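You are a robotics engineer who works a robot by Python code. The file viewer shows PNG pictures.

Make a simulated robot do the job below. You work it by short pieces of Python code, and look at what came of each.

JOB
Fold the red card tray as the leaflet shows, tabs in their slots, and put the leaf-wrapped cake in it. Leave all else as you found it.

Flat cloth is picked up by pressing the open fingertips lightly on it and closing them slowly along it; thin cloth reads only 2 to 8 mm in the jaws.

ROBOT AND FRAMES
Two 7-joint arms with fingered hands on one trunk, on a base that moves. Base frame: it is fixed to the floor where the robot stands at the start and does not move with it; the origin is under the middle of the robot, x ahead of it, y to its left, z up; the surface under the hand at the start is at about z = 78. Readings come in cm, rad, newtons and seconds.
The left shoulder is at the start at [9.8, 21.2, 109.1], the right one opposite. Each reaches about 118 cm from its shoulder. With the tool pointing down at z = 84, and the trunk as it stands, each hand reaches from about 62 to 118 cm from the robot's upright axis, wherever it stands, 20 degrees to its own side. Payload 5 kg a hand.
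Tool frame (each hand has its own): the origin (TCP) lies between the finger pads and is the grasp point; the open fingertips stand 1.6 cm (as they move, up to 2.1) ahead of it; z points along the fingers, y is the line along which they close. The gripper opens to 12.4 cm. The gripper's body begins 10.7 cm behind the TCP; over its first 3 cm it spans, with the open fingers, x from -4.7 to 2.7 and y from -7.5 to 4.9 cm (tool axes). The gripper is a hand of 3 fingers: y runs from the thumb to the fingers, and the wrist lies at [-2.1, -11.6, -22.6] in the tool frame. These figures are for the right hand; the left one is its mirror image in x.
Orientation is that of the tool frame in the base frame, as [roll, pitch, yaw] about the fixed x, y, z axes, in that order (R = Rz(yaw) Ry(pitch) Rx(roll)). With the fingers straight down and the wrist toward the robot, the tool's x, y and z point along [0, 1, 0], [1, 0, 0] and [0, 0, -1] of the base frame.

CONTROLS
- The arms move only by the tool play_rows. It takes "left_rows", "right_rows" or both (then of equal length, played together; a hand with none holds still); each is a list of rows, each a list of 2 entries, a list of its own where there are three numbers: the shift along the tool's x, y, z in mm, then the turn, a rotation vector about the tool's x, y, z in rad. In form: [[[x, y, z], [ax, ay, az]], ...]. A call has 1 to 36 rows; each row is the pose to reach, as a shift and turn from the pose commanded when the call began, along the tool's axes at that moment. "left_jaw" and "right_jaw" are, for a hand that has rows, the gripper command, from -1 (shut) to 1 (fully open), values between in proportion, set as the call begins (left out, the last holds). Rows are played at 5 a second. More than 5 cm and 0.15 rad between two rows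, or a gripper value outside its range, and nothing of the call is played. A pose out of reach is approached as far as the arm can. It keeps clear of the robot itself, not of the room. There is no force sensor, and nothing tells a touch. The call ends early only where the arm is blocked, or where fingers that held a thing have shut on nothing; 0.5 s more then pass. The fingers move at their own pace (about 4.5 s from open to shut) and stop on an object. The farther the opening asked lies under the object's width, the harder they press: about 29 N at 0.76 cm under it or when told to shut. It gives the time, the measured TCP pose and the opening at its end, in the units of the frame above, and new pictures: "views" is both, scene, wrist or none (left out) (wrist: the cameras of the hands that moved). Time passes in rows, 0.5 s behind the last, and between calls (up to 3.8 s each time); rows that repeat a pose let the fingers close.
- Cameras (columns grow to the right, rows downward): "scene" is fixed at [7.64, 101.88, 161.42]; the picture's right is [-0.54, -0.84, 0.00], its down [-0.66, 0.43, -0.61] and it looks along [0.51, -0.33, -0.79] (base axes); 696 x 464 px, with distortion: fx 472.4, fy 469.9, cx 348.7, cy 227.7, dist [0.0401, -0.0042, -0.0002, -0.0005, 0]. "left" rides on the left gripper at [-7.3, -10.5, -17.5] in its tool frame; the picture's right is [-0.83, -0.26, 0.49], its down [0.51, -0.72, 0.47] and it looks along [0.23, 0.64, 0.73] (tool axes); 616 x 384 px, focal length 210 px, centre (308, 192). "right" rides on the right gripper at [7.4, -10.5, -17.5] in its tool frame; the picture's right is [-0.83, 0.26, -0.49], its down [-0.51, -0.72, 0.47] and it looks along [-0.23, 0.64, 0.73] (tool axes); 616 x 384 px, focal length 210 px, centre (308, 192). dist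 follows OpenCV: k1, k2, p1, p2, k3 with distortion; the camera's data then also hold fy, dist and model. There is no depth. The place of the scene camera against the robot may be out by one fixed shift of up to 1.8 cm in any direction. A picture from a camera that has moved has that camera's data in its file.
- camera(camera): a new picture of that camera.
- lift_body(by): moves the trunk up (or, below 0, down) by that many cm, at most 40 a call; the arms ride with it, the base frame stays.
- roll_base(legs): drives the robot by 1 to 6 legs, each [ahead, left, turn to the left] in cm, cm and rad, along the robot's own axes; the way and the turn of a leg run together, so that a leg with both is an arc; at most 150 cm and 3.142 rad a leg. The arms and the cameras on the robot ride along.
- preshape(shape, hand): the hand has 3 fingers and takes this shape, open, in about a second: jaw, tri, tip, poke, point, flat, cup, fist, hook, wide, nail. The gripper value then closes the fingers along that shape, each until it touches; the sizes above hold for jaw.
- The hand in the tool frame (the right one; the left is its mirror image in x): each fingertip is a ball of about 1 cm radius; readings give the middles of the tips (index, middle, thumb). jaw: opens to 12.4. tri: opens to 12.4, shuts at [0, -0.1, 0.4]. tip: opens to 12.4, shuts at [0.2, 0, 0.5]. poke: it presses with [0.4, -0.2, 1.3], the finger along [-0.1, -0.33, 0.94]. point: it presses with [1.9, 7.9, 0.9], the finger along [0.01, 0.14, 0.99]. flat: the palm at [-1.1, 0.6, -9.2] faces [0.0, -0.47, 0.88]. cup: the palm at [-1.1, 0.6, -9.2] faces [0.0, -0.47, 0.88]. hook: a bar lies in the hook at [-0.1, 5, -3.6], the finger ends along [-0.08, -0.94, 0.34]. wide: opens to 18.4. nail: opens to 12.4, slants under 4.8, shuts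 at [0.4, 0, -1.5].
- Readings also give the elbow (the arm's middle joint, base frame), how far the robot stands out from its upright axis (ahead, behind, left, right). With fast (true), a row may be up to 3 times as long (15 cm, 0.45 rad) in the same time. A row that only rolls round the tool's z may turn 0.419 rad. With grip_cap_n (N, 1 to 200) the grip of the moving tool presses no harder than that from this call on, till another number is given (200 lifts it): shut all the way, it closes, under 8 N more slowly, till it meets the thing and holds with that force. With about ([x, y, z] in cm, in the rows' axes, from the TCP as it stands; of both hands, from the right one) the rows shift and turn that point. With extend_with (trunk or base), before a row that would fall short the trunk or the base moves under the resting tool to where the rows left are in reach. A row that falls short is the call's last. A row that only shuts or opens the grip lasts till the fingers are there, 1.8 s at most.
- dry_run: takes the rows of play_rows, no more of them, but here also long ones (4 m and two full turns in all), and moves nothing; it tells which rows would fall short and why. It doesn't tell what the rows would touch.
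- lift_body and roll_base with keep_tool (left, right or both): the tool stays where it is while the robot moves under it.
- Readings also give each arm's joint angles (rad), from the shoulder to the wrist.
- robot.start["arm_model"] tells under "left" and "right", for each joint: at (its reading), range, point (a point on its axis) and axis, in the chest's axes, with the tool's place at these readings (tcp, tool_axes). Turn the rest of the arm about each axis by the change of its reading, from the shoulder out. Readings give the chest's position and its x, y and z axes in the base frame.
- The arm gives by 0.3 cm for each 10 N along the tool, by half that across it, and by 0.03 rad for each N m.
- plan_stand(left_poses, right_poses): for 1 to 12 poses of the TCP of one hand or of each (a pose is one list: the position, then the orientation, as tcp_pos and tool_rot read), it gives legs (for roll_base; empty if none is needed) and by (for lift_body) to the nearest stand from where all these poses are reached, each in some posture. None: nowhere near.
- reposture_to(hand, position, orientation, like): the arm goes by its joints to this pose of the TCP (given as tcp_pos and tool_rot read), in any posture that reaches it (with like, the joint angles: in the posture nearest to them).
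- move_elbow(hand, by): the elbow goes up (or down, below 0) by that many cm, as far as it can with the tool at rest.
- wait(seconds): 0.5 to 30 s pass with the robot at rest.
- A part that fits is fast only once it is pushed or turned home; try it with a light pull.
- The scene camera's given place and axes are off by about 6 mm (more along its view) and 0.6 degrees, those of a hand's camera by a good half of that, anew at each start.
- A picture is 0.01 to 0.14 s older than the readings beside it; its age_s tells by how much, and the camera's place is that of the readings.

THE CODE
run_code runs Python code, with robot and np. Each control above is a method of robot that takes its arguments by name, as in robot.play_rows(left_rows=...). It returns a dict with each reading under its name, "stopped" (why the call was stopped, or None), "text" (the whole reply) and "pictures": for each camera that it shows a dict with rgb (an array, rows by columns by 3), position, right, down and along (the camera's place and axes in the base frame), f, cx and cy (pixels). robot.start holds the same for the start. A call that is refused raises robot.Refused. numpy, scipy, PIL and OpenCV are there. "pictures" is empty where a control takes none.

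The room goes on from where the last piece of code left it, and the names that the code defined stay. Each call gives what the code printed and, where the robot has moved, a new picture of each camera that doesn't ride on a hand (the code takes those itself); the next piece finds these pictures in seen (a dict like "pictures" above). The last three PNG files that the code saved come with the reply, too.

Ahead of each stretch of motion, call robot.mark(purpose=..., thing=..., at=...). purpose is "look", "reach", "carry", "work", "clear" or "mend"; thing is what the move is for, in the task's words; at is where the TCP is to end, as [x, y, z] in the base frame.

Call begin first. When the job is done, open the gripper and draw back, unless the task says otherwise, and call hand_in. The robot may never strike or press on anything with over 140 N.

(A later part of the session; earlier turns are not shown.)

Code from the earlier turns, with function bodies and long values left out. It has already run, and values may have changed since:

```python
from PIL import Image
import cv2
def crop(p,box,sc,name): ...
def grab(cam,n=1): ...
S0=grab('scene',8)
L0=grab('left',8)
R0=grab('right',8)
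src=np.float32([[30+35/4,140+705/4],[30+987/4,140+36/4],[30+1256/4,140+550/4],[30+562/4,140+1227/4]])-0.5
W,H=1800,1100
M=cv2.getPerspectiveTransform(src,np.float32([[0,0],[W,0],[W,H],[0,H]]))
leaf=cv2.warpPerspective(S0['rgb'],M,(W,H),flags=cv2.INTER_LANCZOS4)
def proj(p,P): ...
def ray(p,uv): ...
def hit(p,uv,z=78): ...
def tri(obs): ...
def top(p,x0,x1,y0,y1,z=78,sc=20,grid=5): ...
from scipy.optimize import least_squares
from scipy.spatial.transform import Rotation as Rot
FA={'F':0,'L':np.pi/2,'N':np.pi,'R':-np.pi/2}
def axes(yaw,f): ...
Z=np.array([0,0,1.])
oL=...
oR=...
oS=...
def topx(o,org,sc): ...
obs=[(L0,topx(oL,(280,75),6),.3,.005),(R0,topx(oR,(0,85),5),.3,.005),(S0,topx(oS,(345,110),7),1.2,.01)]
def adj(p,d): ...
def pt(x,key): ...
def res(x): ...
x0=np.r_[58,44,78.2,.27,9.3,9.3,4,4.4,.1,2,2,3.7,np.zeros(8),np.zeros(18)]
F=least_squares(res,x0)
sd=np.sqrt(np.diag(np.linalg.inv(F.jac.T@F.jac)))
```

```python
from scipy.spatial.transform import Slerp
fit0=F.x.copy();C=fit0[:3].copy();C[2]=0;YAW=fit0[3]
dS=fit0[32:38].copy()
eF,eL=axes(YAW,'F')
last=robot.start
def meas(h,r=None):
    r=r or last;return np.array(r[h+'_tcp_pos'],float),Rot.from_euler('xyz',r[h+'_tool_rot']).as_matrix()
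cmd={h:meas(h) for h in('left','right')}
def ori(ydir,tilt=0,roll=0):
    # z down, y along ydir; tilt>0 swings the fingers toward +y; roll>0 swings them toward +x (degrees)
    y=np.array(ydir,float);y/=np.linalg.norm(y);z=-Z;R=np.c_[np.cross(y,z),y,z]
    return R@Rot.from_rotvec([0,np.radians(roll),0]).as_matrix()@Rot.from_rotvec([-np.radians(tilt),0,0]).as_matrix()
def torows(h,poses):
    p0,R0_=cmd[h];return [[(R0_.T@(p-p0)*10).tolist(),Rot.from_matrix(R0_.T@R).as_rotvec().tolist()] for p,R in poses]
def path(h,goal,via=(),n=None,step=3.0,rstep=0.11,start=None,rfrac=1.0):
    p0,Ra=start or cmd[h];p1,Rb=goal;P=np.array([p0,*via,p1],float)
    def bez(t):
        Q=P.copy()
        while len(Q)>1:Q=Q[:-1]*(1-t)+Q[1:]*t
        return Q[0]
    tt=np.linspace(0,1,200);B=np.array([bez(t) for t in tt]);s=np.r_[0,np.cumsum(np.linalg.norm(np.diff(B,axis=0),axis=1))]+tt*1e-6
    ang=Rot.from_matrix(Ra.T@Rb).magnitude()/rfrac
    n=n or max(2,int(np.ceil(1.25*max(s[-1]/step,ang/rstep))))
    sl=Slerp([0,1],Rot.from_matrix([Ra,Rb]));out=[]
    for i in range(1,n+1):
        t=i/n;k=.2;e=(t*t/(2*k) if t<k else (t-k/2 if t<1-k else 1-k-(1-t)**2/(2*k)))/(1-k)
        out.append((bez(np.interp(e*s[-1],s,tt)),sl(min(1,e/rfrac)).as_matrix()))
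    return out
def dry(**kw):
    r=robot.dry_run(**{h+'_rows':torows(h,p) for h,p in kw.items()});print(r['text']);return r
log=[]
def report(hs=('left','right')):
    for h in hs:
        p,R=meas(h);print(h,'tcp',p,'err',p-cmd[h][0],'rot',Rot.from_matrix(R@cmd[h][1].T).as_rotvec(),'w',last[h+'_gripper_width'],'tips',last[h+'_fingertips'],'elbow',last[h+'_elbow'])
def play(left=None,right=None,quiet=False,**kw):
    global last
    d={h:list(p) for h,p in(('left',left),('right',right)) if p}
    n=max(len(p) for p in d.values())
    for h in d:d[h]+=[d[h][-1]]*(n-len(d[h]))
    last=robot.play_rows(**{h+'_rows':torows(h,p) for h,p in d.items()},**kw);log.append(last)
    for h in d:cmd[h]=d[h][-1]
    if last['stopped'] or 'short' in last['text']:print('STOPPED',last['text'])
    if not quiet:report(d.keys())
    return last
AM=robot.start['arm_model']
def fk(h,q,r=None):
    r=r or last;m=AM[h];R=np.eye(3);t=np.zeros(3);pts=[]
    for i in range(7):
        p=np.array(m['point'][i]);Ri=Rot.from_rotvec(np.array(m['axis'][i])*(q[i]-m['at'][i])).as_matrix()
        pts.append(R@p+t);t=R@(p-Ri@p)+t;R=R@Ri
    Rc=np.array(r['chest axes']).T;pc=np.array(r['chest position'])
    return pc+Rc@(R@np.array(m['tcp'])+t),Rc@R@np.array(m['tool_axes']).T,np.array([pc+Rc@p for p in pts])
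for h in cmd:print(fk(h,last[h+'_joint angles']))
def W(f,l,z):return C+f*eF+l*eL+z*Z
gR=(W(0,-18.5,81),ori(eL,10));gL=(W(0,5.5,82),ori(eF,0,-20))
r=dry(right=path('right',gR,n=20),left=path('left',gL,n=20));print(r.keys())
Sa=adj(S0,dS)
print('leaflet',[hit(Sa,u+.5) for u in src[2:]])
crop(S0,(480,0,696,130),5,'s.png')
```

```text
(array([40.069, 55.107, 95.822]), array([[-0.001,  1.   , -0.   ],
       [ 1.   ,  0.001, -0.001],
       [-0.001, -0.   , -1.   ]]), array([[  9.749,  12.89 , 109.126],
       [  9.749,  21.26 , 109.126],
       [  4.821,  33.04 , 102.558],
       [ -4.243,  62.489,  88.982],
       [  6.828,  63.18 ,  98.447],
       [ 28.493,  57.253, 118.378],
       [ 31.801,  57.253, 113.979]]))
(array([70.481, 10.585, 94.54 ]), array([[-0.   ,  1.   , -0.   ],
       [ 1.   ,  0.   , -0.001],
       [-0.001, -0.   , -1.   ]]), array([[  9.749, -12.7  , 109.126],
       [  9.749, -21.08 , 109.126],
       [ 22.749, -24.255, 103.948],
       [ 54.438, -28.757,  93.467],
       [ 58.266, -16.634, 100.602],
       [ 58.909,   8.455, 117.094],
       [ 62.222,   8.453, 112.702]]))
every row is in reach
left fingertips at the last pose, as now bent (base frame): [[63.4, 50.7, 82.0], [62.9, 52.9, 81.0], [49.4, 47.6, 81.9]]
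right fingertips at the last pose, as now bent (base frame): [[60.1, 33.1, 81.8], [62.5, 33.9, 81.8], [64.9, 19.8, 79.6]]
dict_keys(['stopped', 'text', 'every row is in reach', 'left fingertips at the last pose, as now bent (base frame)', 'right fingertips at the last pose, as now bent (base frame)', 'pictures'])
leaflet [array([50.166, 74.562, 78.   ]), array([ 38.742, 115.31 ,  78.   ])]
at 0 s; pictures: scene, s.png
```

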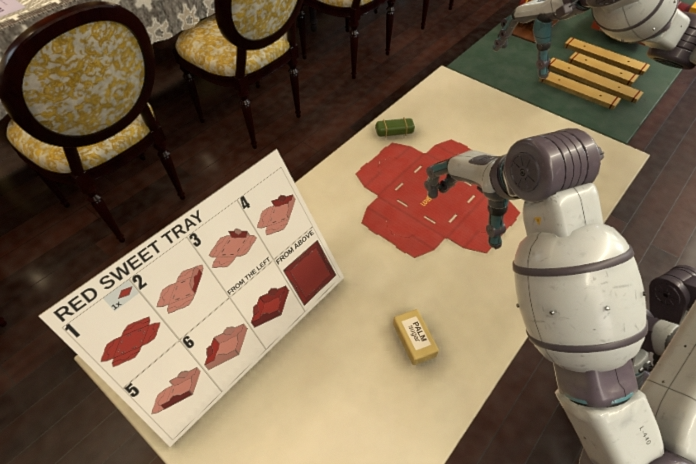

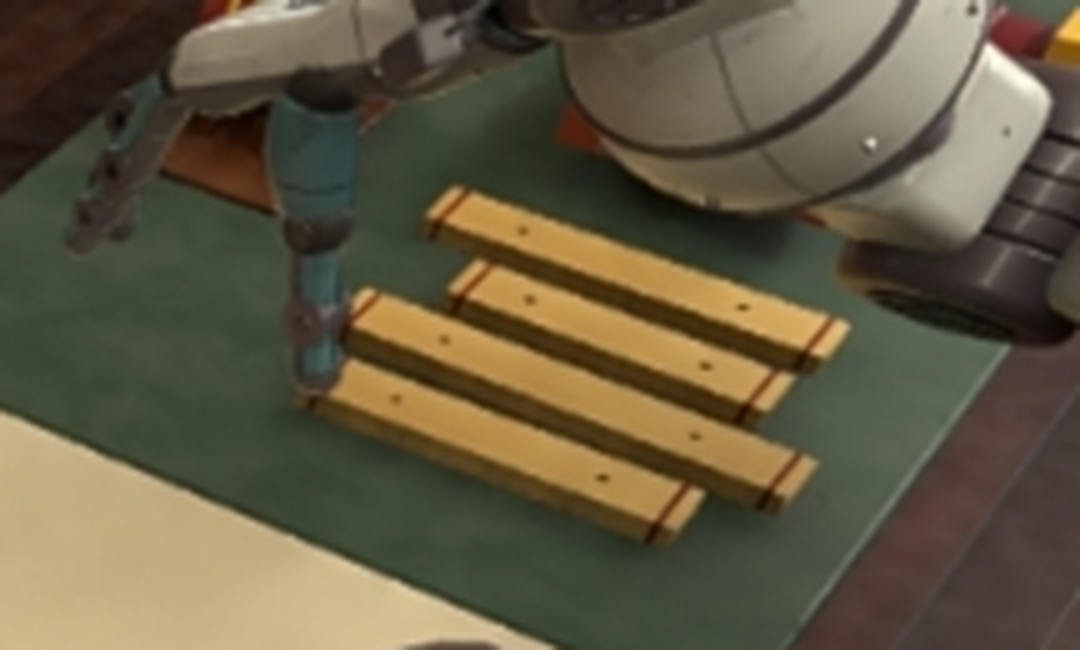

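```python
def ik(h,q,pose,r=None,it=30):
    q=np.array(q,float);rg=np.array(AM[h]['range'])
    for _ in range(it):
        p,R,_p=fk(h,q,r);e=np.r_[pose[0]-p,30*Rot.from_matrix(pose[1]@R.T).as_rotvec()]
        if np.linalg.norm(e)<.02:break
        J=np.zeros((6,7))
        for i in range(7):
            d=q.copy();d[i]+=1e-4;p2,R2,_p=fk(h,d,r);J[:,i]=np.r_[p2-p,30*Rot.from_matrix(R2@R.T).as_rotvec()]/1e-4
        q=np.clip(q+J.T@np.linalg.solve(J@J.T+np.eye(6),e),rg[:,0],rg[:,1])
    return q,np.linalg.norm(e)
def pl(p):return list(p[0])+list(Rot.from_matrix(p[1]).as_euler('xyz'))
KL=[(W(-5,5,79.5),ori(eF,20)),(W(18,0,78),ori(eF,-10)),(W(5,0,81),ori(eF,25)),(W(-18,0,78),ori(eF,10)),(W(-5,0,81),ori(eF,-25)),(W(0,18,78),ori(-eL,10)),(W(0,5,81),ori(-eL,-25))]
KR=[(W(0,-18,78),ori(eL,10)),(W(0,-5,81),ori(eL,-25)),(W(0,-5,79.5),ori(eL,20))]
print(robot.plan_stand(left_poses=[pl(p) for p in KL],right_poses=[pl(p) for p in KR])['text'])
for dz in(0,20):
    for h,K in(('left',KL),('right',KR)):
        q=last[h+'_joint angles']
        for d in np.linspace(0,dz,6):
            r=dict(last);r['chest position']=np.array(last['chest position'])+d*Z;q,e=ik(h,q,cmd[h],r)
        s=cmd[h]
        for g in K:
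            for p in path(h,g,start=s,n=8):q,e=ik(h,q,p,r)
            s=g;print(dz,h,q,round(e,2),fk(h,q,r)[2][3])
```

```text
legs: [[7.5, 7.5, 0.0], [0.0, 0.0, 0.262]]
by: 20.0
0 left [ 0.055  0.748  0.615  2.513  0.487 -1.183  0.604] 0.09 [-6.009 55.315 79.237]
0 left [ 1.183  0.985 -0.315  1.752  0.843 -1.552  0.581] 0.0 [27.113 60.495 87.667]
0 left [ 0.263  1.085  0.27   2.377  0.296 -1.118  0.991] 0.0 [ 5.329 64.018 87.828]
0 left [-0.313  0.756  0.719  2.513  0.477 -1.274  0.807] 17.38 [-15.46   55.807  87.392]
0 left [ 0.076  1.63   0.454  2.205  1.38  -1.341  0.974] 0.0 [ 14.816  68.919 111.201]
0 left [ 0.322  1.197  0.481  1.578  2.026 -1.587 -1.385] 0.0 [ 8.001 66.408 93.002]
0 left [ 0.166  1.887  0.199  1.973  1.906 -1.069 -0.886] 0.0 [ 19.82   66.508 121.478]
0 right [ 1.661  0.168 -1.116  1.599  1.502 -1.22  -0.644] 0.0 [ 51.544 -25.909  86.081]
0 right [ 1.976 -0.292 -1.371  1.22   1.355 -1.545 -0.38 ] 0.0 [53.609 -3.943 99.968]
0 right [ 1.614 -0.016 -1.112  1.493  1.476 -1.081 -0.648] 0.0 [ 50.475 -17.098  84.091]
20 left [ 0.133  0.27   0.46   2.248  0.337 -0.868  0.134] 0.0 [-9.089 35.561 87.388]
20 left [ 0.919  0.477  0.114  1.593  0.364 -1.468  0.173] 0.0 [25.322 43.602 89.632]
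20 left [ 0.348  0.307  0.314  2.13   0.176 -0.854  0.233] 0.0 [ 0.541 36.771 84.673]
20 left [-0.09   0.209  0.38   2.451  0.228 -0.988  0.244] 0.01 [-18.298  32.501  91.864]
20 left [ 0.576  0.538  0.219  2.074  0.536 -1.86   0.345] 0.0 [11.15  46.454 88.325]
20 left [ 0.563  0.823  0.381  1.374  1.605 -1.712 -1.599] 0.0 [11.039 57.235 97.415]
20 left [ 0.691  0.881 -0.027  1.851  1.094 -1.683 -1.022] 0.0 [15.275 58.111 98.912]
20 right [ 1.659  0.195 -1.485  1.396  1.675 -0.853 -0.914] 0.0 [ 50.772 -26.846 104.938]
20 right [ 1.907 -0.311 -1.742  1.076  1.452 -1.182 -0.446] 0.0 [ 52.16   -3.077 115.77 ]
20 right [ 1.579  0.013 -1.423  1.268  1.717 -0.773 -0.985] 0.0 [ 49.038 -18.183 101.754]
at 0 s; pictures: scene
```

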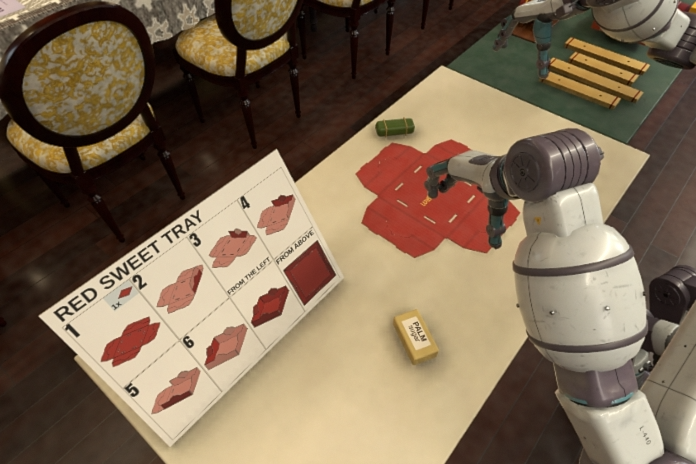

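```python
robot.mark(purpose='reach',thing='red card tray',at=W(0,-18.5,84).tolist())
last=robot.lift_body(by=22,keep_tool='both');print(last['text'])
last=robot.preshape(shape='nail',hand='right')
last=robot.preshape(shape='poke',hand='left');print(last['text']);report()
```

```text
t: 4.0
left_tcp_pos: [40.13, 55.08, 95.62]
left_tool_rot: [-3.141, -0.001, 1.571]
left_gripper_width: 12.36
left_shape: jaw
left_fingertips: [[-0.89, 7.13, 0.37], [1.53, 7.13, 0.53], [0.05, -7.22, 0.21]]
left_joint angles: [-0.223, 0.695, 0.82, 2.283, 1.021, -1.388, -0.007]
left_elbow: [-11.97, 53.85, 100.05]
right_tcp_pos: [70.46, 10.45, 94.4]
right_tool_rot: [-3.139, 0.0, 1.571]
right_gripper_width: 12.35
right_shape: jaw
right_fingertips: [[0.92, 7.15, 0.43], [-1.6, 7.16, 0.49], [0.0, -7.22, 0.15]]
right_joint angles: [1.37, 0.318, -1.229, 1.792, 0.464, -1.62, 1.232]
right_elbow: [45.34, -32.85, 108.13]
trunk travel left (down, up): [-50.0, 6.4]
robot x, y, heading: [0.09, 0.36, 0.006]
stands out: [80.1, 26.0, 64.5, 40.7]
chest position: [3.14, -0.01, 131.82]
chest axes: [[0.9412, 0.0, -0.3379], [0.0, 1.0, 0.0], [0.3379, 0.0, 0.9412]]
t: 6.8
left_tcp_pos: [39.97, 55.05, 95.79]
left_tool_rot: [3.14, -0.001, 1.571]
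left_gripper_width: 0.0
left_shape: poke
left_fingertips: [[-0.38, 0.98, 0.68], [1.29, -0.43, -4.99], [-1.39, -0.18, -4.38]]
left_joint angles: [-0.223, 0.695, 0.822, 2.285, 1.023, -1.388, -0.007]
left_elbow: [-11.97, 53.85, 100.05]
right_tcp_pos: [70.52, 10.51, 94.5]
right_tool_rot: [-3.141, 0.0, 1.571]
right_gripper_width: 11.61
right_shape: nail
right_fingertips: [[0.1, 7.05, 0.34], [-1.33, -0.34, -5.65], [0.0, -7.22, 0.15]]
right_joint angles: [1.372, 0.318, -1.229, 1.794, 0.464, -1.621, 1.232]
right_elbow: [45.34, -32.85, 108.13]
trunk travel left (down, up): [-50.0, 6.4]
robot x, y, heading: [0.09, 0.36, 0.006]
stands out: [78.8, 26.0, 64.5, 40.7]
chest position: [3.11, -0.01, 131.82]
chest axes: [[0.9412, 0.0, -0.3378], [0.0, 1.0, 0.0], [0.3378, 0.0, 0.9412]]
left tcp [39.97 55.05 95.79] err [-0.17  0.13  0.08] rot [0. 0. 0.] w 0.0 tips [[-0.38, 0.98, 0.68], [1.29, -0.43, -4.99], [-1.39, -0.18, -4.38]] elbow [-11.97, 53.85, 100.05]
right tcp [70.52 10.51 94.5 ] err [-0.17  0.08  0.01] rot [0. 0. 0.] w 11.61 tips [[0.1, 7.05, 0.34], [-1.33, -0.34, -5.65], [0.0, -7.22, 0.15]] elbow [45.34, -32.85, 108.13]
at 7 s; pictures: scene
```

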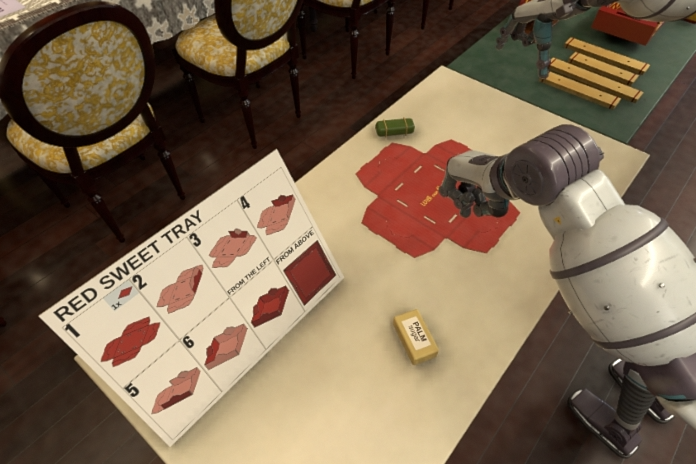

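```python
cmd={h:meas(h) for h in('left','right')}
def jaw(w):return -1+2*w/12.4
gR=(W(0,-18.5,80),ori(eL,0));gL=(W(-5.3,5,82),ori(eF,20))
robot.mark(purpose='reach',thing='right flap of the red card tray',at=gR[0].tolist())
play(right=path('right',gR,via=[gR[0]+9*Z],n=19),left=path('left',gL,via=[gL[0]+8*Z],n=19),right_jaw=jaw(3))
print(last['text'])
def shots(n=4):
    global S,L,R_
    S=adj(grab('scene',n),dS);L=grab('left',n);R_=grab('right',n);hist.append((S,L,R_,last))
hist=[];shots()
crop(L,(0,0,616,384),2.5,'l.png');crop(R_,(0,0,616,384),2.5,'r.png');crop(S,(345,80,560,270),6,'s.png')
```

```text
left tcp [51.48 47.64 81.94] err [ 0.049  0.003 -0.06 ] rot [ 0.001 -0.003 -0.002] w 0.0 tips [[-0.42, 0.11, 0.39], [1.34, -0.39, -5.64], [-0.79, -0.55, -4.94]] elbow [-9.26, 37.76, 88.31]
right tcp [63.17 26.58 79.96] err [ 0.136  0.056 -0.04 ] rot [ 0.006 -0.003  0.005] w 2.95 tips [[0.43, 2.55, -1.51], [-1.33, -0.34, -5.65], [0.32, -2.5, -1.59]] elbow [46.77, -22.52, 107.7]
t: 11.8
left_tcp_pos: [51.48, 47.64, 81.94]
left_tool_rot: [2.789, 0.0, 1.849]
left_gripper_width: 0.0
left_shape: poke
left_fingertips: [[-0.42, 0.11, 0.39], [1.34, -0.39, -5.64], [-0.79, -0.55, -4.94]]
left_joint angles: [-0.056, 0.326, 0.4, 2.189, 0.291, -0.901, 0.192]
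left_elbow: [-9.26, 37.76, 88.31]
right_tcp_pos: [63.17, 26.58, 79.96]
right_tool_rot: [3.137, 0.004, -2.856]
right_gripper_width: 2.95
right_shape: nail
right_fingertips: [[0.43, 2.55, -1.51], [-1.33, -0.34, -5.65], [0.32, -2.5, -1.59]]
right_joint angles: [1.393, 0.099, -1.419, 1.246, 1.536, -1.03, -0.885]
right_elbow: [46.77, -22.52, 107.7]
left joints allow a turn about the tool's z of: [4.189, -5.411]
right joints allow a turn about the tool's z of: [3.665, -1.571]
trunk travel left (down, up): [-50.0, 6.4]
robot x, y, heading: [0.09, 0.36, 0.006]
stands out: [75.2, 26.0, 52.2, 30.7]
chest position: [3.04, -0.04, 131.93]
chest axes: [[0.942, 0.0, -0.3357], [0.0, 1.0, 0.0001], [0.3357, -0.0001, 0.942]]
at 12 s; pictures: scene, l.png, r.png, s.png
```

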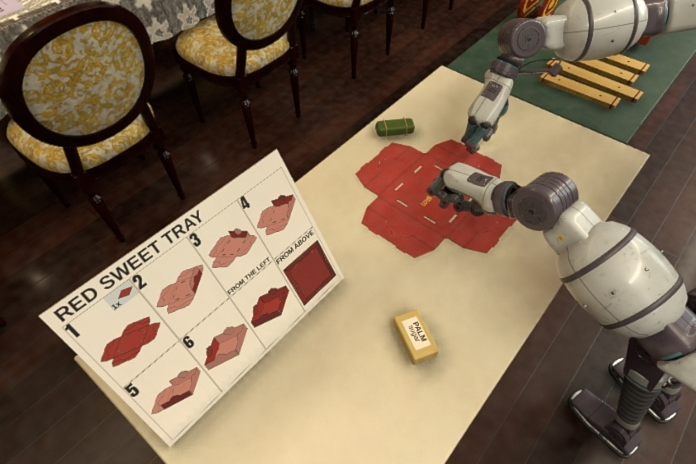

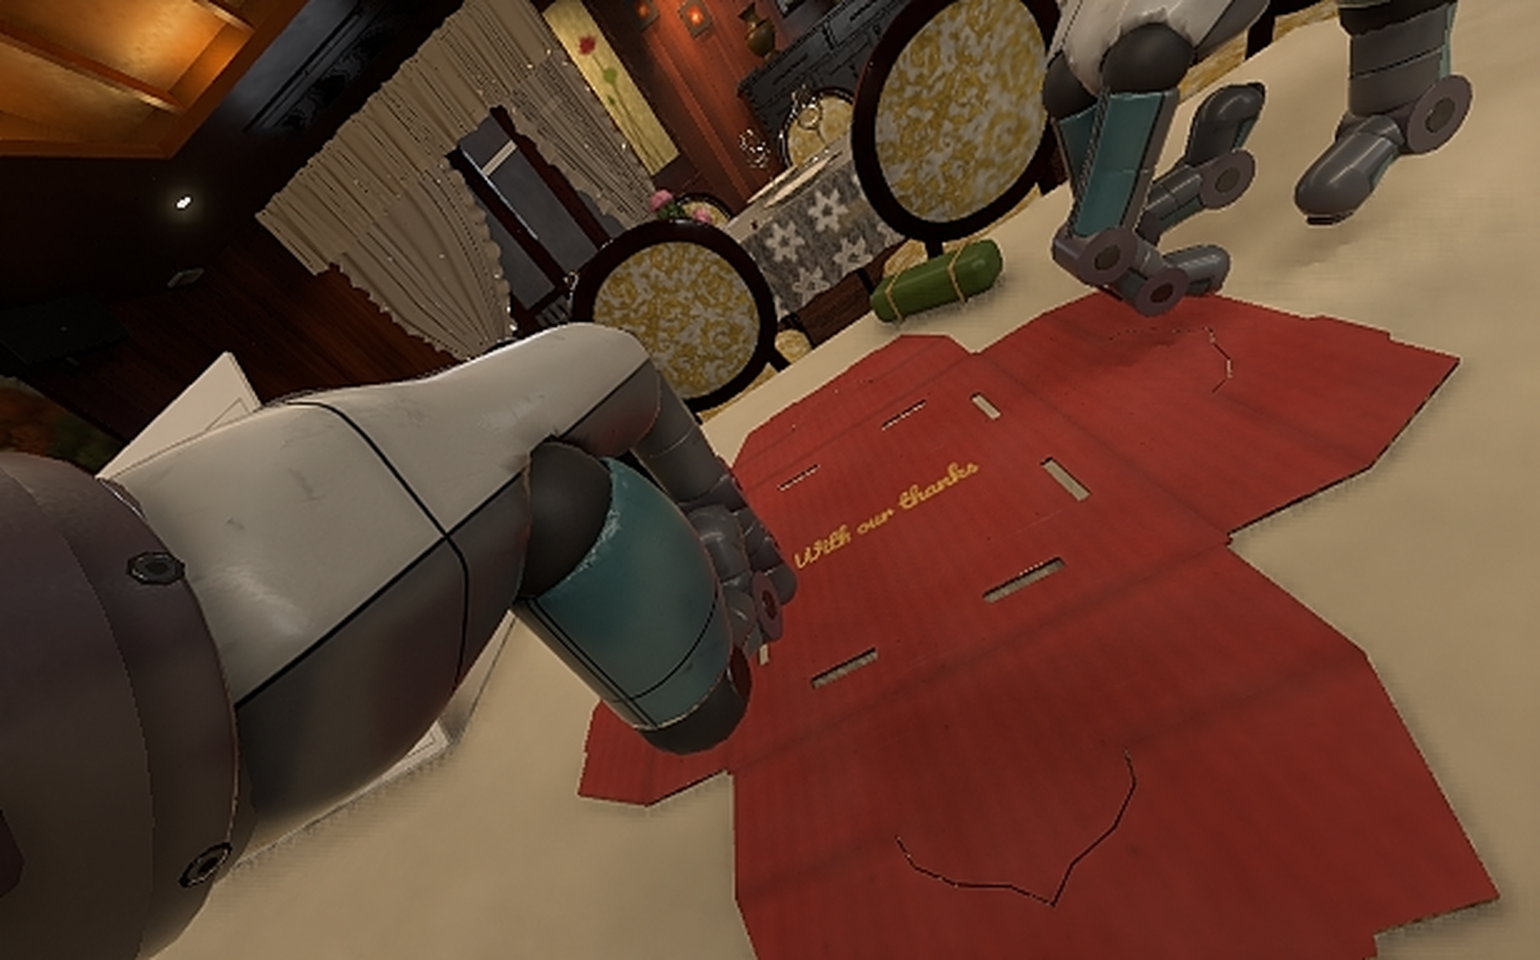

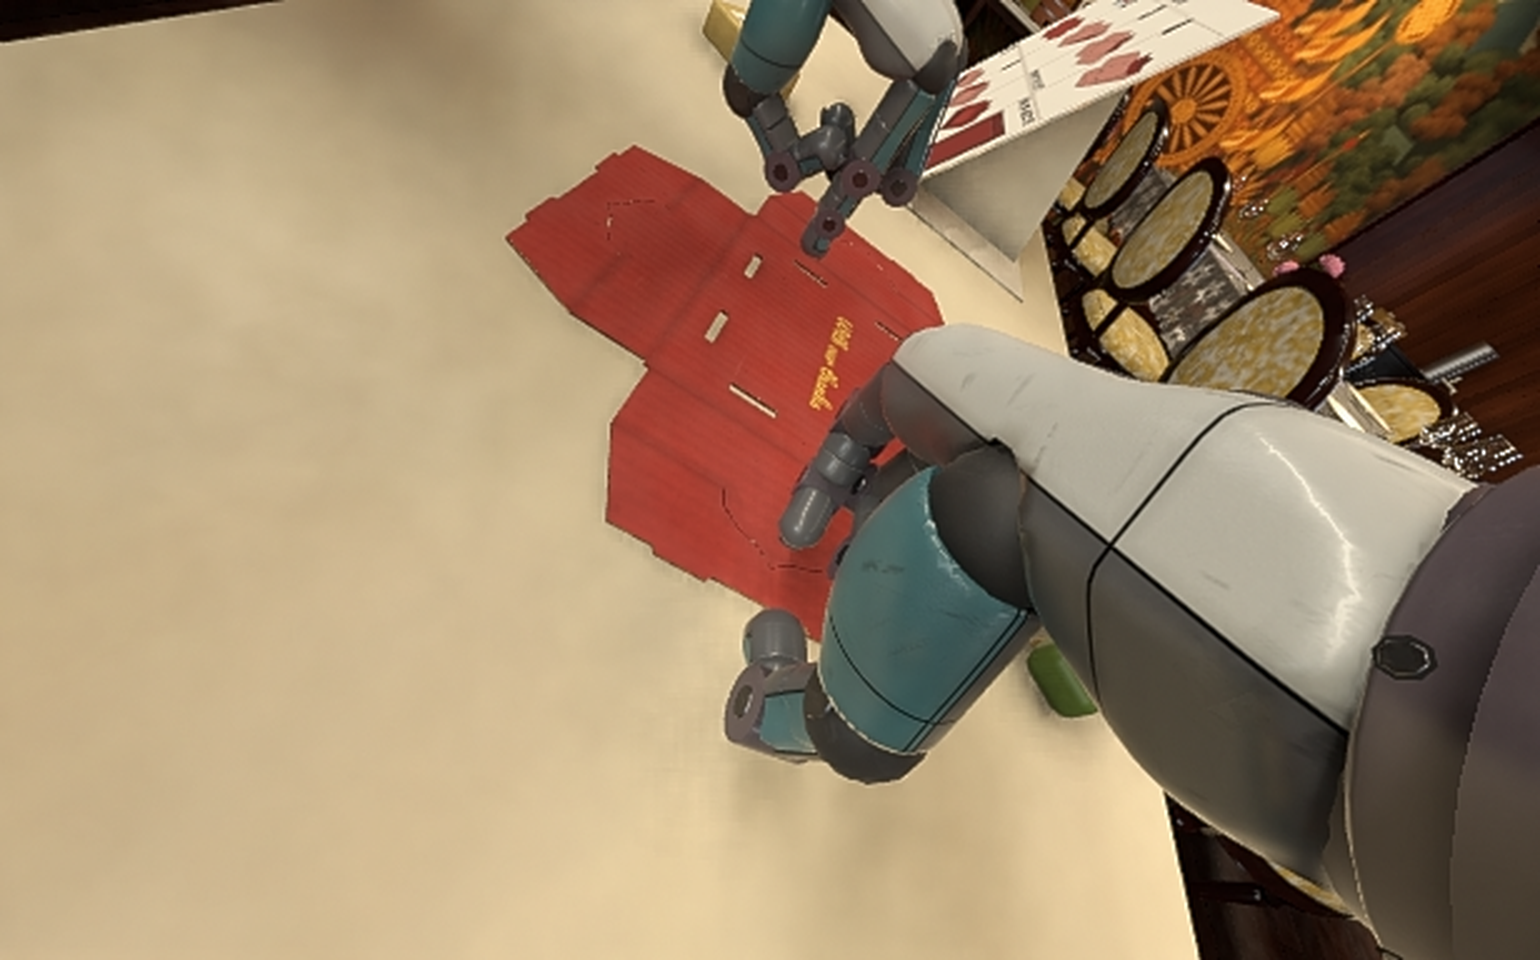

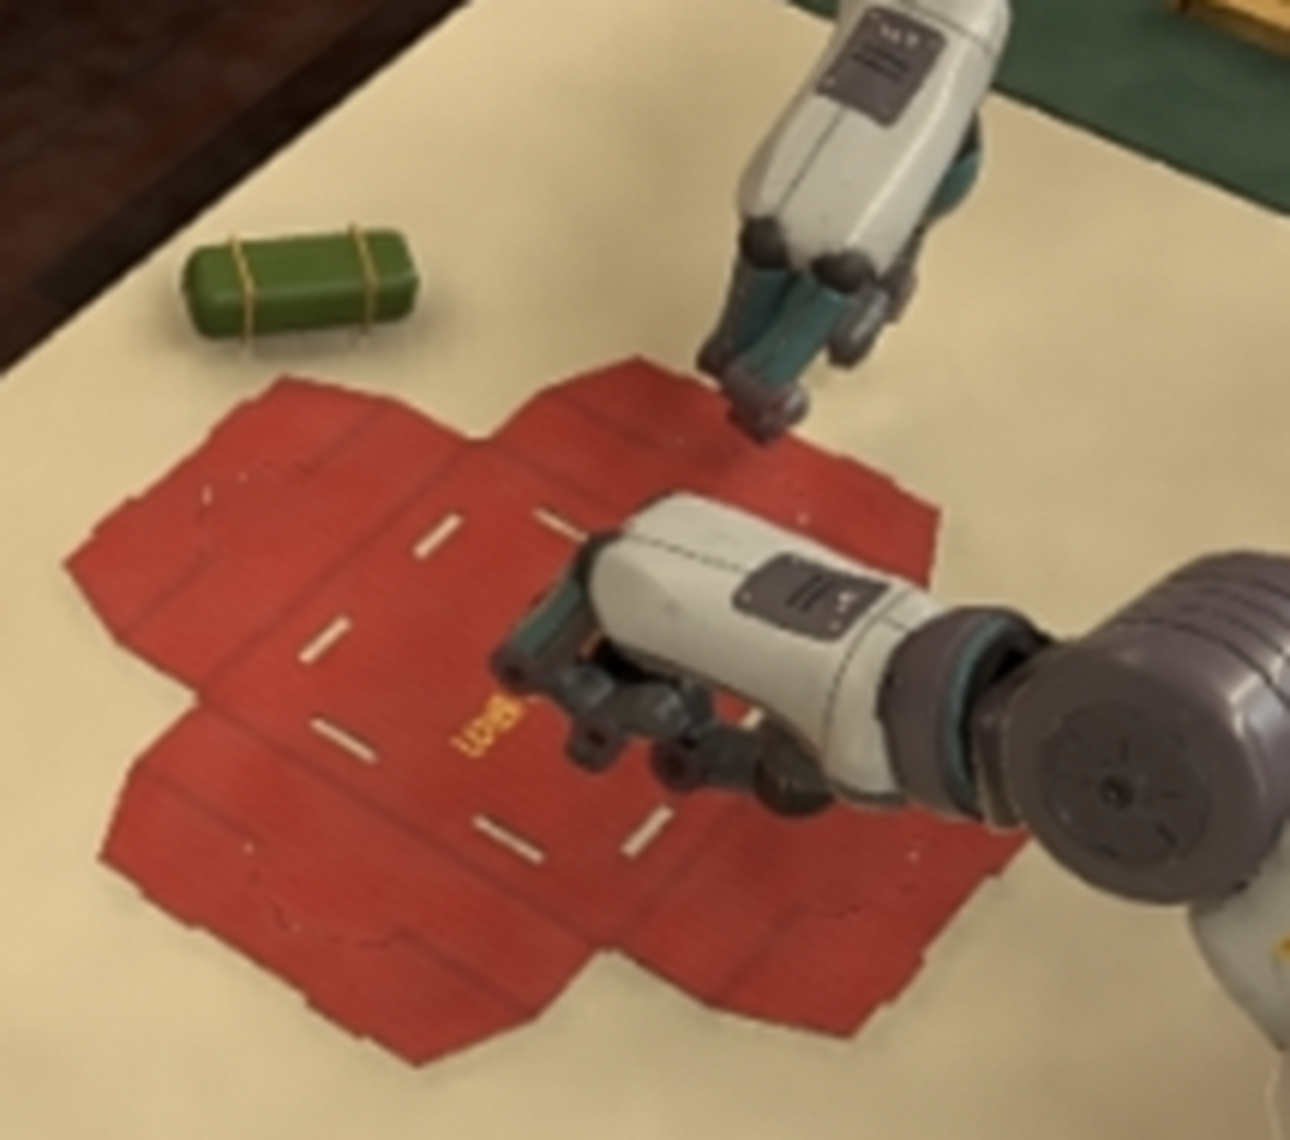

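```python
def view(p,target,fov=40,size=(1000,800),up=Z):
    # re-aim the picture at a target, upright
    a=np.array(target)-p['position'];a/=np.linalg.norm(a);r=np.cross(a,up);r/=np.linalg.norm(r);d=np.cross(a,r)
    f=size[0]/2/np.tan(np.radians(fov/2));u,v=np.meshgrid(np.arange(size[0])-size[0]/2,np.arange(size[1])-size[1]/2)
    P=p['position']+a+u[...,None]/f*r+v[...,None]/f*d;uv=(proj(p,P)-.5).astype(np.float32)
    return dict(rgb=cv2.remap(p['rgb'],uv[...,0],uv[...,1],cv2.INTER_CUBIC),position=p['position'],right=r,down=d,along=a,f=f,cx=size[0]/2,cy=size[1]/2)
def tips(h,r=None):
    r=r or last;p,R=meas(h,r);return p+np.array(r[h+'_fingertips'])@R.T
def gam(im,g=.7):return (255*(im/255.)**g).astype(np.uint8)
T=tips('right');v=view(L,(T[0]+T[2])/2,26,(1400,900));im=gam(v['rgb'])
for t in T:
    c=proj(v,t);cv2.circle(im,tuple(int(x) for x in c),int(v['f']/np.linalg.norm(t-v['position'])),(0,255,0),1);cv2.drawMarker(im,tuple(int(x) for x in c),(0,255,0),0,8)
Image.fromarray(im).save('l.png');vN=v
v=view(R_,(T[0]+T[2])/2,40,(1200,900));im=gam(v['rgb'])
for t in T:
    c=proj(v,t);cv2.circle(im,tuple(int(x) for x in c),int(v['f']/np.linalg.norm(t-v['position'])),(0,255,0),1)
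Image.fromarray(im).save('r.png')
crop(L,(380,100,616,280),6,'s.png')
```

```text
at 12 s; pictures: l.png, r.png, s.png
```

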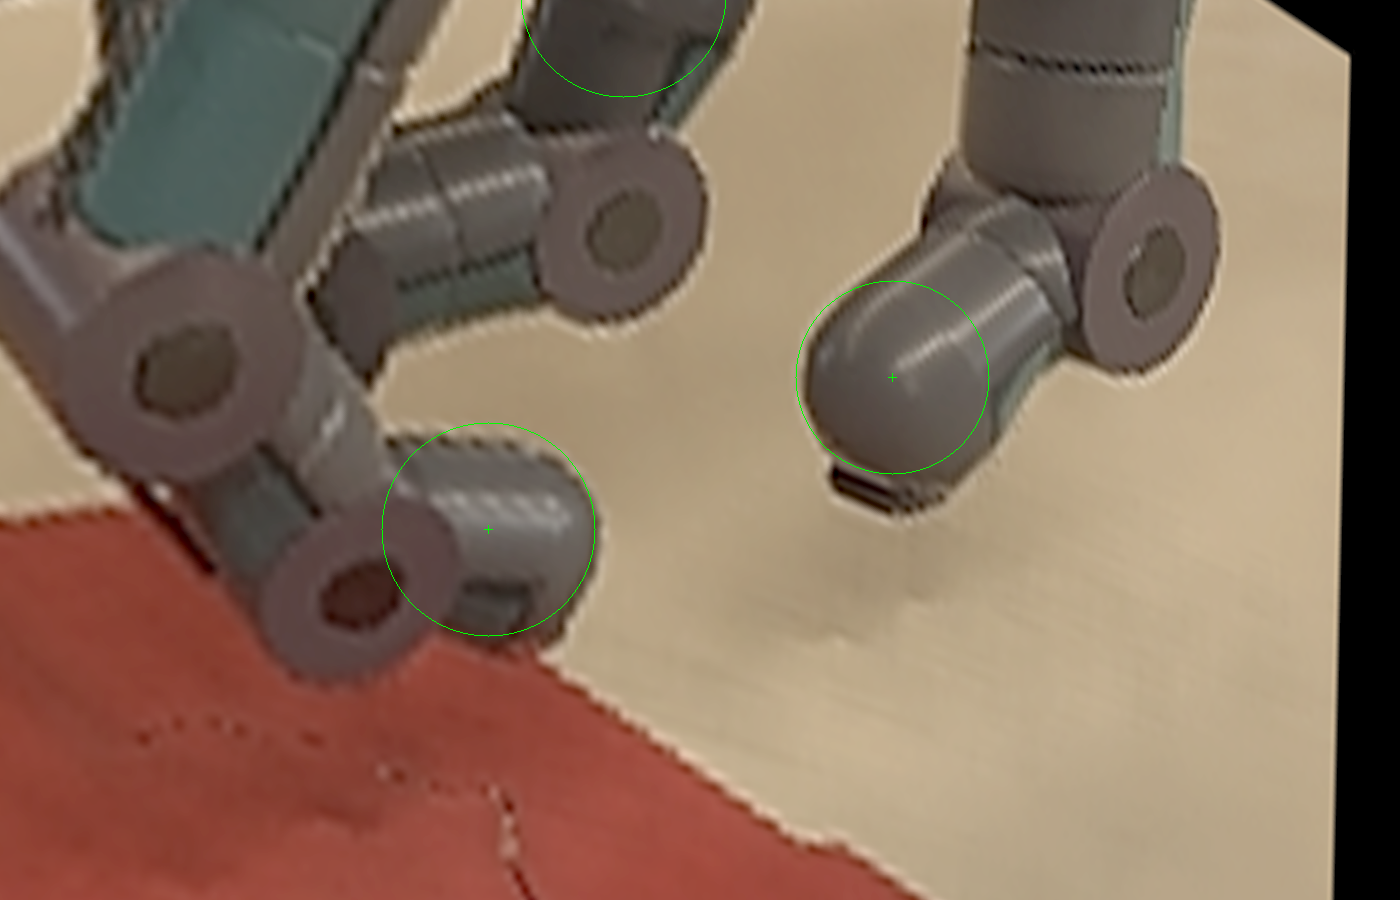

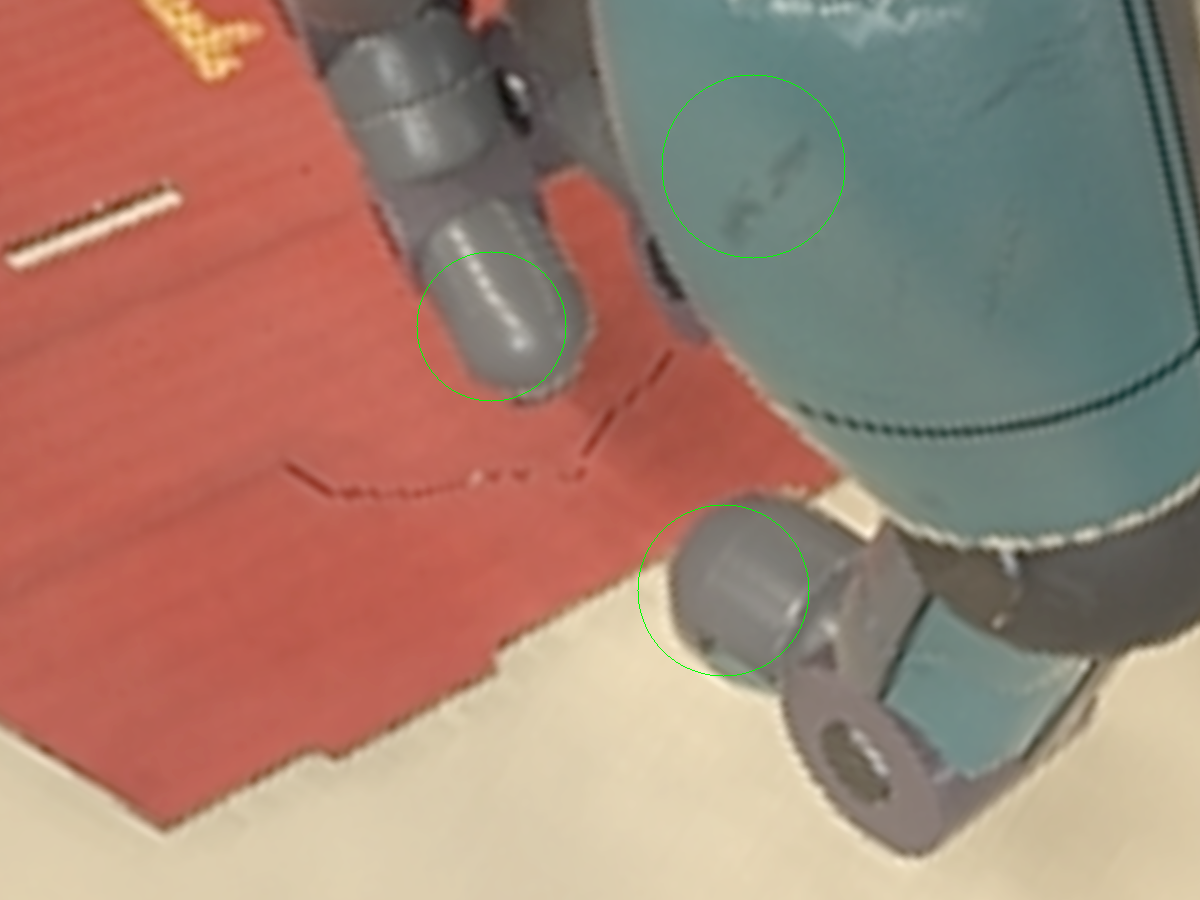

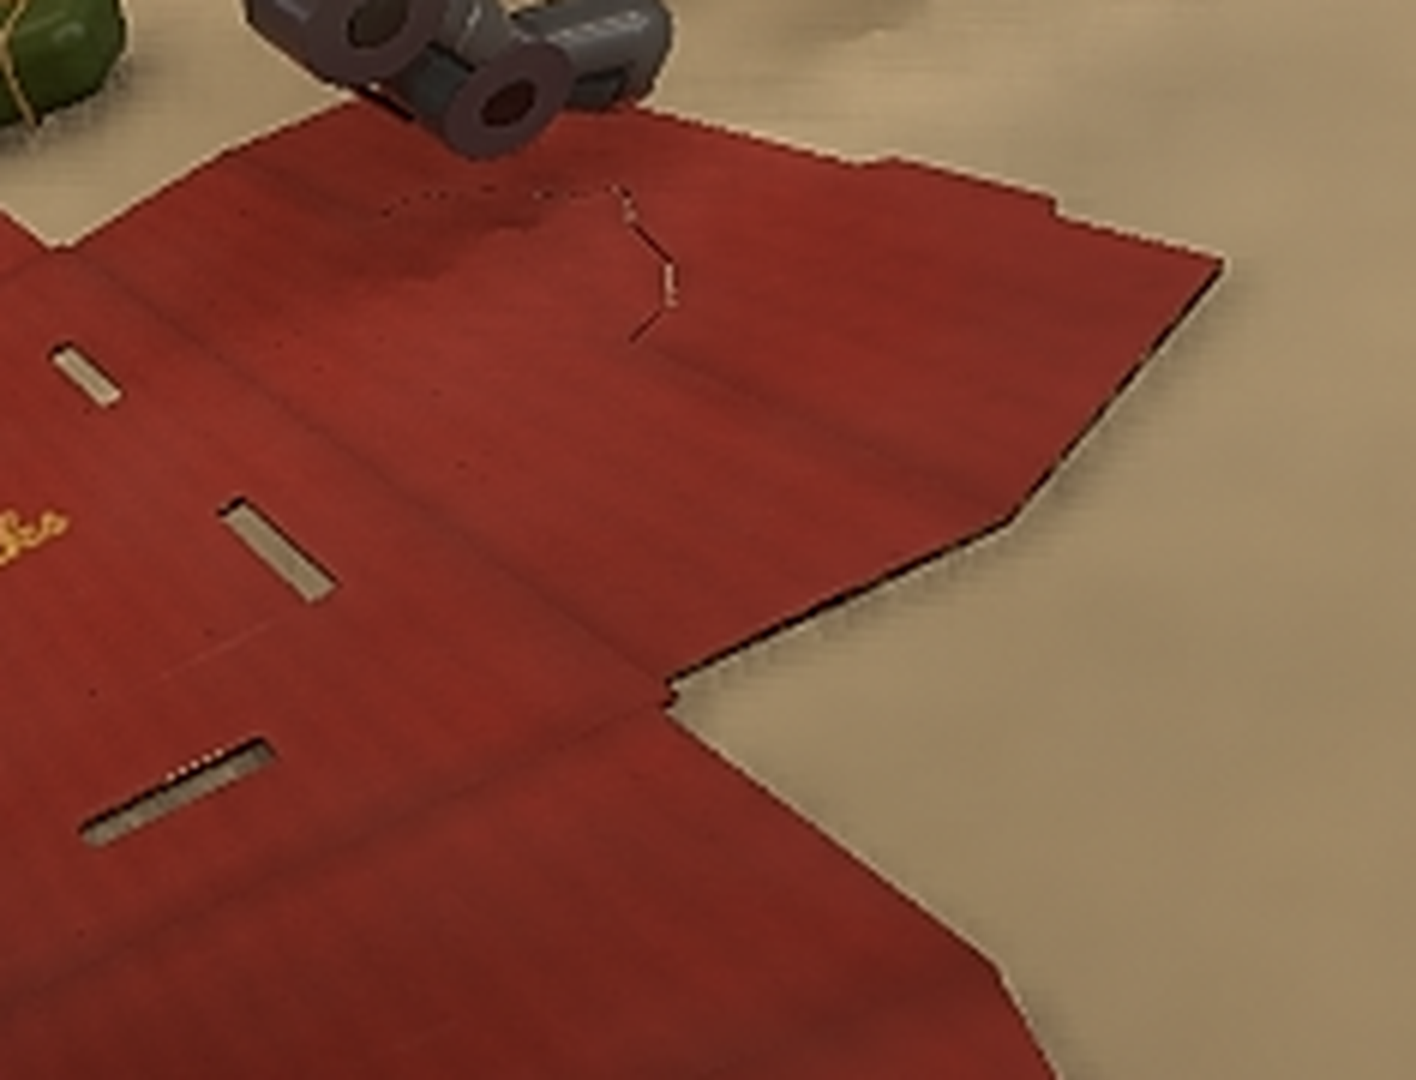

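```python
oL2={('R','b',1):(977.5,352.5),('R','b',-1):(1232,539),('L','b',1):(731,773),('R','w',1):(1044,314),('R','t',-1):(1460,358),('R','w',-1):(1370,465),
('N','w',1):(1366,653),('N','t',1):(1499,894),('N','w',-1):(736,899),('L','w',1):(650,804),('L','t',1):(578,794),('F','t',-1):(903,336),('F','w',-1):(948,336),('F','t',1):(748,433),
('R','s',1):(986,406),('R','s',-1):(1066,479),('N','s',1):(1024,580),('N','s',-1):(843,668),('F','s',-1):(904,414),('F','s',1):(799,477)}
oR2={('R','b',-1):(645,364),('L','b',1):(754,214),('R','w',-1):(611,423),('R','t',-1):(606,521),('N','w',1):(567,309),('N','t',1):(506,237),('N','t',-1):(634,145),('N','w',-1):(699,179),('L','w',1):(772,196),('L','t',1):(803,192),('L','t',-1):(932,290),
('R','s',-1):(752,400),('N','s',1):(716,326),('N','s',-1):(753,266),('L','s',1):(811,273)}
def adjc(p,d):
    B=np.c_[p['right'],p['down'],p['along']];return adj(p,np.r_[B@d[:3],B@d[3:]])
def back(v,p,uv):return proj(p,v['position']+10*ray(v,uv))
L1,R1=L,R_
balls=[(0,L1,T[2],back(vN,L1,(897,383))),(0,L1,T[0],back(vN,L1,(503,545))),(1,R1,T[2],back(v,R1,(755,580))),(1,R1,T[0],back(v,R1,(523,323)))]
obs2=[(0,L0,obs[0][1],0),(1,R0,obs[1][1],1),(2,S0,obs[2][1],None),(0,L1,topx(oL2,(0,0),2.5),2),(1,R1,topx(oR2,(0,0),2.5),3)]
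def res2(y):
    x=np.r_[y[:12],np.zeros(8)];D=y[12:30].reshape(3,6);E=y[30:].reshape(4,6);r=[]
    for j,p,o,e in obs2:
        q=adjc(p,D[j]+(E[e] if e is not None else 0))
        for k,uv in o.items(): r+=list((proj(q,pt(x,k)+(.05*Z if k[1]=='s' else 0))-uv)/0.3)
    for j,p,P,uv in balls:r+=list((proj(adjc(p,D[j]),P)-uv)/.7)
    for j,(sp,sr) in enumerate([(.3,.005),(.3,.005),(1.2,.01)]):r+=list(D[j,:3]/sp)+list(D[j,3:]/sr)
    r+=list((E/np.r_[[.03]*3,[.001]*3]).ravel())
    return np.array(r)
F2=least_squares(res2,np.r_[fit0[:12],np.zeros(42)],loss='soft_l1');sd=np.sqrt(np.diag(np.linalg.inv(F2.jac.T@F2.jac)))
print(F2.x[:12],sd[:12]);print(F2.x[12:].reshape(-1,6),np.std(F2.fun))
DC=dict(zip(('left','right','scene'),F2.x[12:30].reshape(3,6)));G=F2.x[:12].copy()
C=G[:3].copy();C[2]=0;YAW=G[3];eF,eL=axes(YAW,'F')
def CF(P):d=np.asarray(P)-C;return np.stack([d@eF,d@eL,d@Z],-1)
print(CF(T))
# nail tip, in the plane of the thumb
La=adjc(L1,DC['left'])
for uv in[(862,490),(862,500),(897,383)]:
    d=ray(La,back(vN,L1,uv));P=La['position']+d*((T[2]-La['position'])@eF)/(d@eF);print(CF(P)-CF(T[2]))
def shots(n=4):
    global S,L,R_
    S,L,R_=[adjc(grab(c,n),DC[c]) for c in('scene','left','right')];hist.append((S,L,R_,last))
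```

```text
[58.07  44.352 78.094  0.286  9.469  9.491  4.223  4.38   0.275  2.243  1.988  3.812] [0.07  0.064 0.074 0.002 0.026 0.027 0.02  0.019 0.017 0.018 0.019 0.017]
[[ 0.062 -0.031 -0.011 -0.001 -0.005 -0.005]
 [-0.231 -0.085  0.439  0.005  0.002 -0.001]
 [ 1.276  0.992  0.157  0.003 -0.006  0.003]
 [-0.01  -0.017 -0.     0.    -0.    -0.   ]
 [ 0.017  0.014  0.005 -0.     0.001 -0.   ]
 [ 0.001  0.023  0.012 -0.001 -0.    -0.   ]
 [ 0.004 -0.018 -0.001  0.001 -0.     0.   ]] 0.9925149291114386
[[ -0.564 -15.946  81.48 ]
 [  1.177 -18.856  85.614]
 [ -0.459 -20.996  81.537]]
[ 0.     0.574 -0.971]
[-0.     0.57  -1.087]
[0.    0.143 0.112]
at 12 s; pictures: none, as the robot has not moved
```

```python
H1,WW,LL,Z0=9.48,4.22,4.38,78.0
NT=np.array([0.32,-2.0,-0.42])
def U(f,u,z,s=0):
    n,t=axes(YAW,f);return C+(H1-u)*n+s*t+(Z0+z)*Z
def UZ(f,P):
    n,t=axes(YAW,f);d=np.asarray(P)-C;return np.stack([H1-d@n,d@Z-Z0,d@t],-1)
def at(P,R,off):return (P-R@off,R)
gL=(W(-5.3,5,79.1),ori(eF,20));gR=at(U('R',-9.4,-0.08),ori(eL,5),NT)
robot.mark(purpose='reach',thing='right flap of the red card tray',at=gR[0].tolist())
play(left=path('left',gL,n=7),right=path('right',gR,via=[gR[0]+Z],n=7))
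shots(2);print(UZ('R',tips('right')),CF(tips('left')))
def show(p,target,name,fov=40,size=(1100,750)):
    v=view(p,target,fov,size);Image.fromarray(gam(v['rgb'])).save(name);return v
v=show(L,U('R',-7,1),'l.png',30)
```

```text
left tcp [51.77 47.64 79.53] err [ 0.197 -0.011  0.43 ] rot [-0.001 -0.004 -0.002] w 0.0 tips [[-0.42, 0.11, 0.39], [1.34, -0.39, -5.64], [-0.79, -0.55, -4.94]] elbow [-9.51, 36.72, 88.45]
right tcp [63.16 28.17 77.73] err [ 0.021 -0.109  0.054] rot [-0.004 -0.001 -0.002] w 2.95 tips [[0.43, 2.55, -1.51], [-1.33, -0.34, -5.65], [0.32, -2.5, -1.59]] elbow [45.64, -21.32, 105.47]
[[ -5.064   1.445  -0.116]
 [ -8.289   5.333   1.638]
 [-10.103   1.108  -0.015]] [[-4.877  4.513 79.203]
 [-7.425  6.289 84.686]
 [-7.338  4.158 83.978]]
at 13 s; pictures: scene, l.png
```

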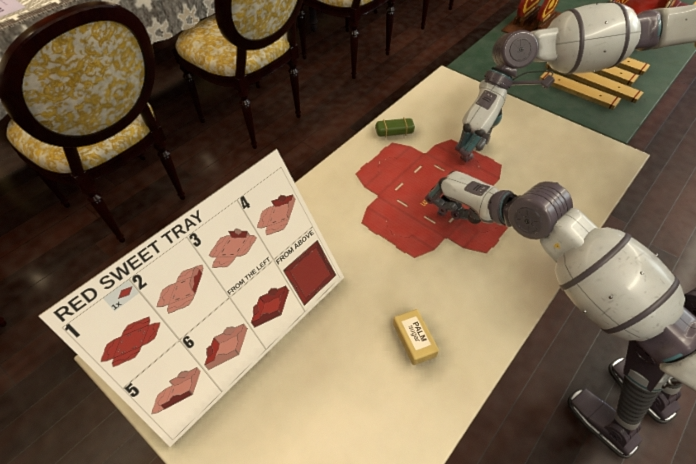

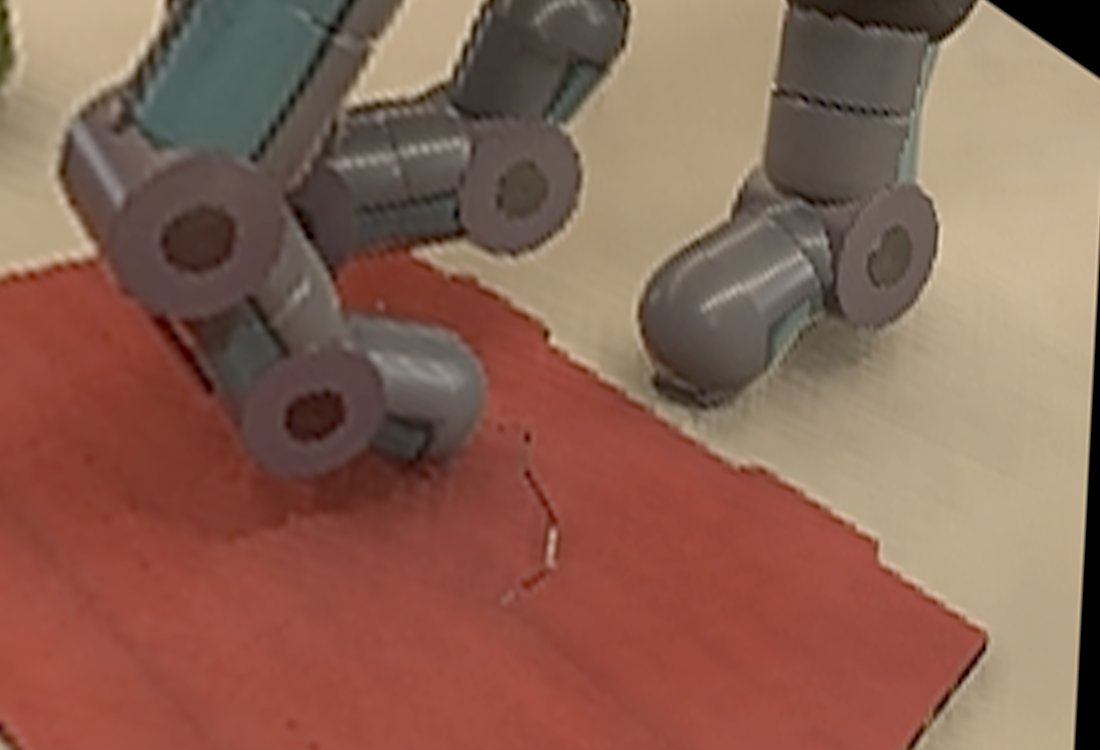

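```python
O=ori(eL,5)
P=[at(U('R',u,z),O,NT) for u,z in[(-9.3,-.2),(-9.05,-.22),(-8.8,-.22),(-8.55,-.22),(-8.3,-.22)]]
robot.mark(purpose='work',thing='right flap of the red card tray',at=P[-1][0].tolist())
play(right=P)
shots(2);print(UZ('R',tips('right')));report(['left'])
v=show(L,U('R',-7,1),'l.png',30)
```

```text
right tcp [63.02 28.99 77.6 ] err [ 0.192 -0.344  0.064] rot [-0.006 -0.002 -0.002] w 3.08 tips [[0.43, 2.55, -1.51], [-1.33, -0.34, -5.65], [0.26, -2.62, -1.61]] elbow [45.28, -20.25, 105.53]
[[-4.234  1.31  -0.018]
 [-7.451  5.204  1.736]
 [-9.396  0.994  0.142]]
left tcp [51.59 47.65 79.36] err [ 0.017 -0.001  0.26 ] rot [ 0.    -0.005 -0.   ] w 0.0 tips [[-0.55, 0.23, 0.34], [1.34, -0.39, -5.64], [-0.79, -0.55, -4.94]] elbow [-9.86, 36.75, 88.56]
at 15 s; pictures: scene, l.png
```

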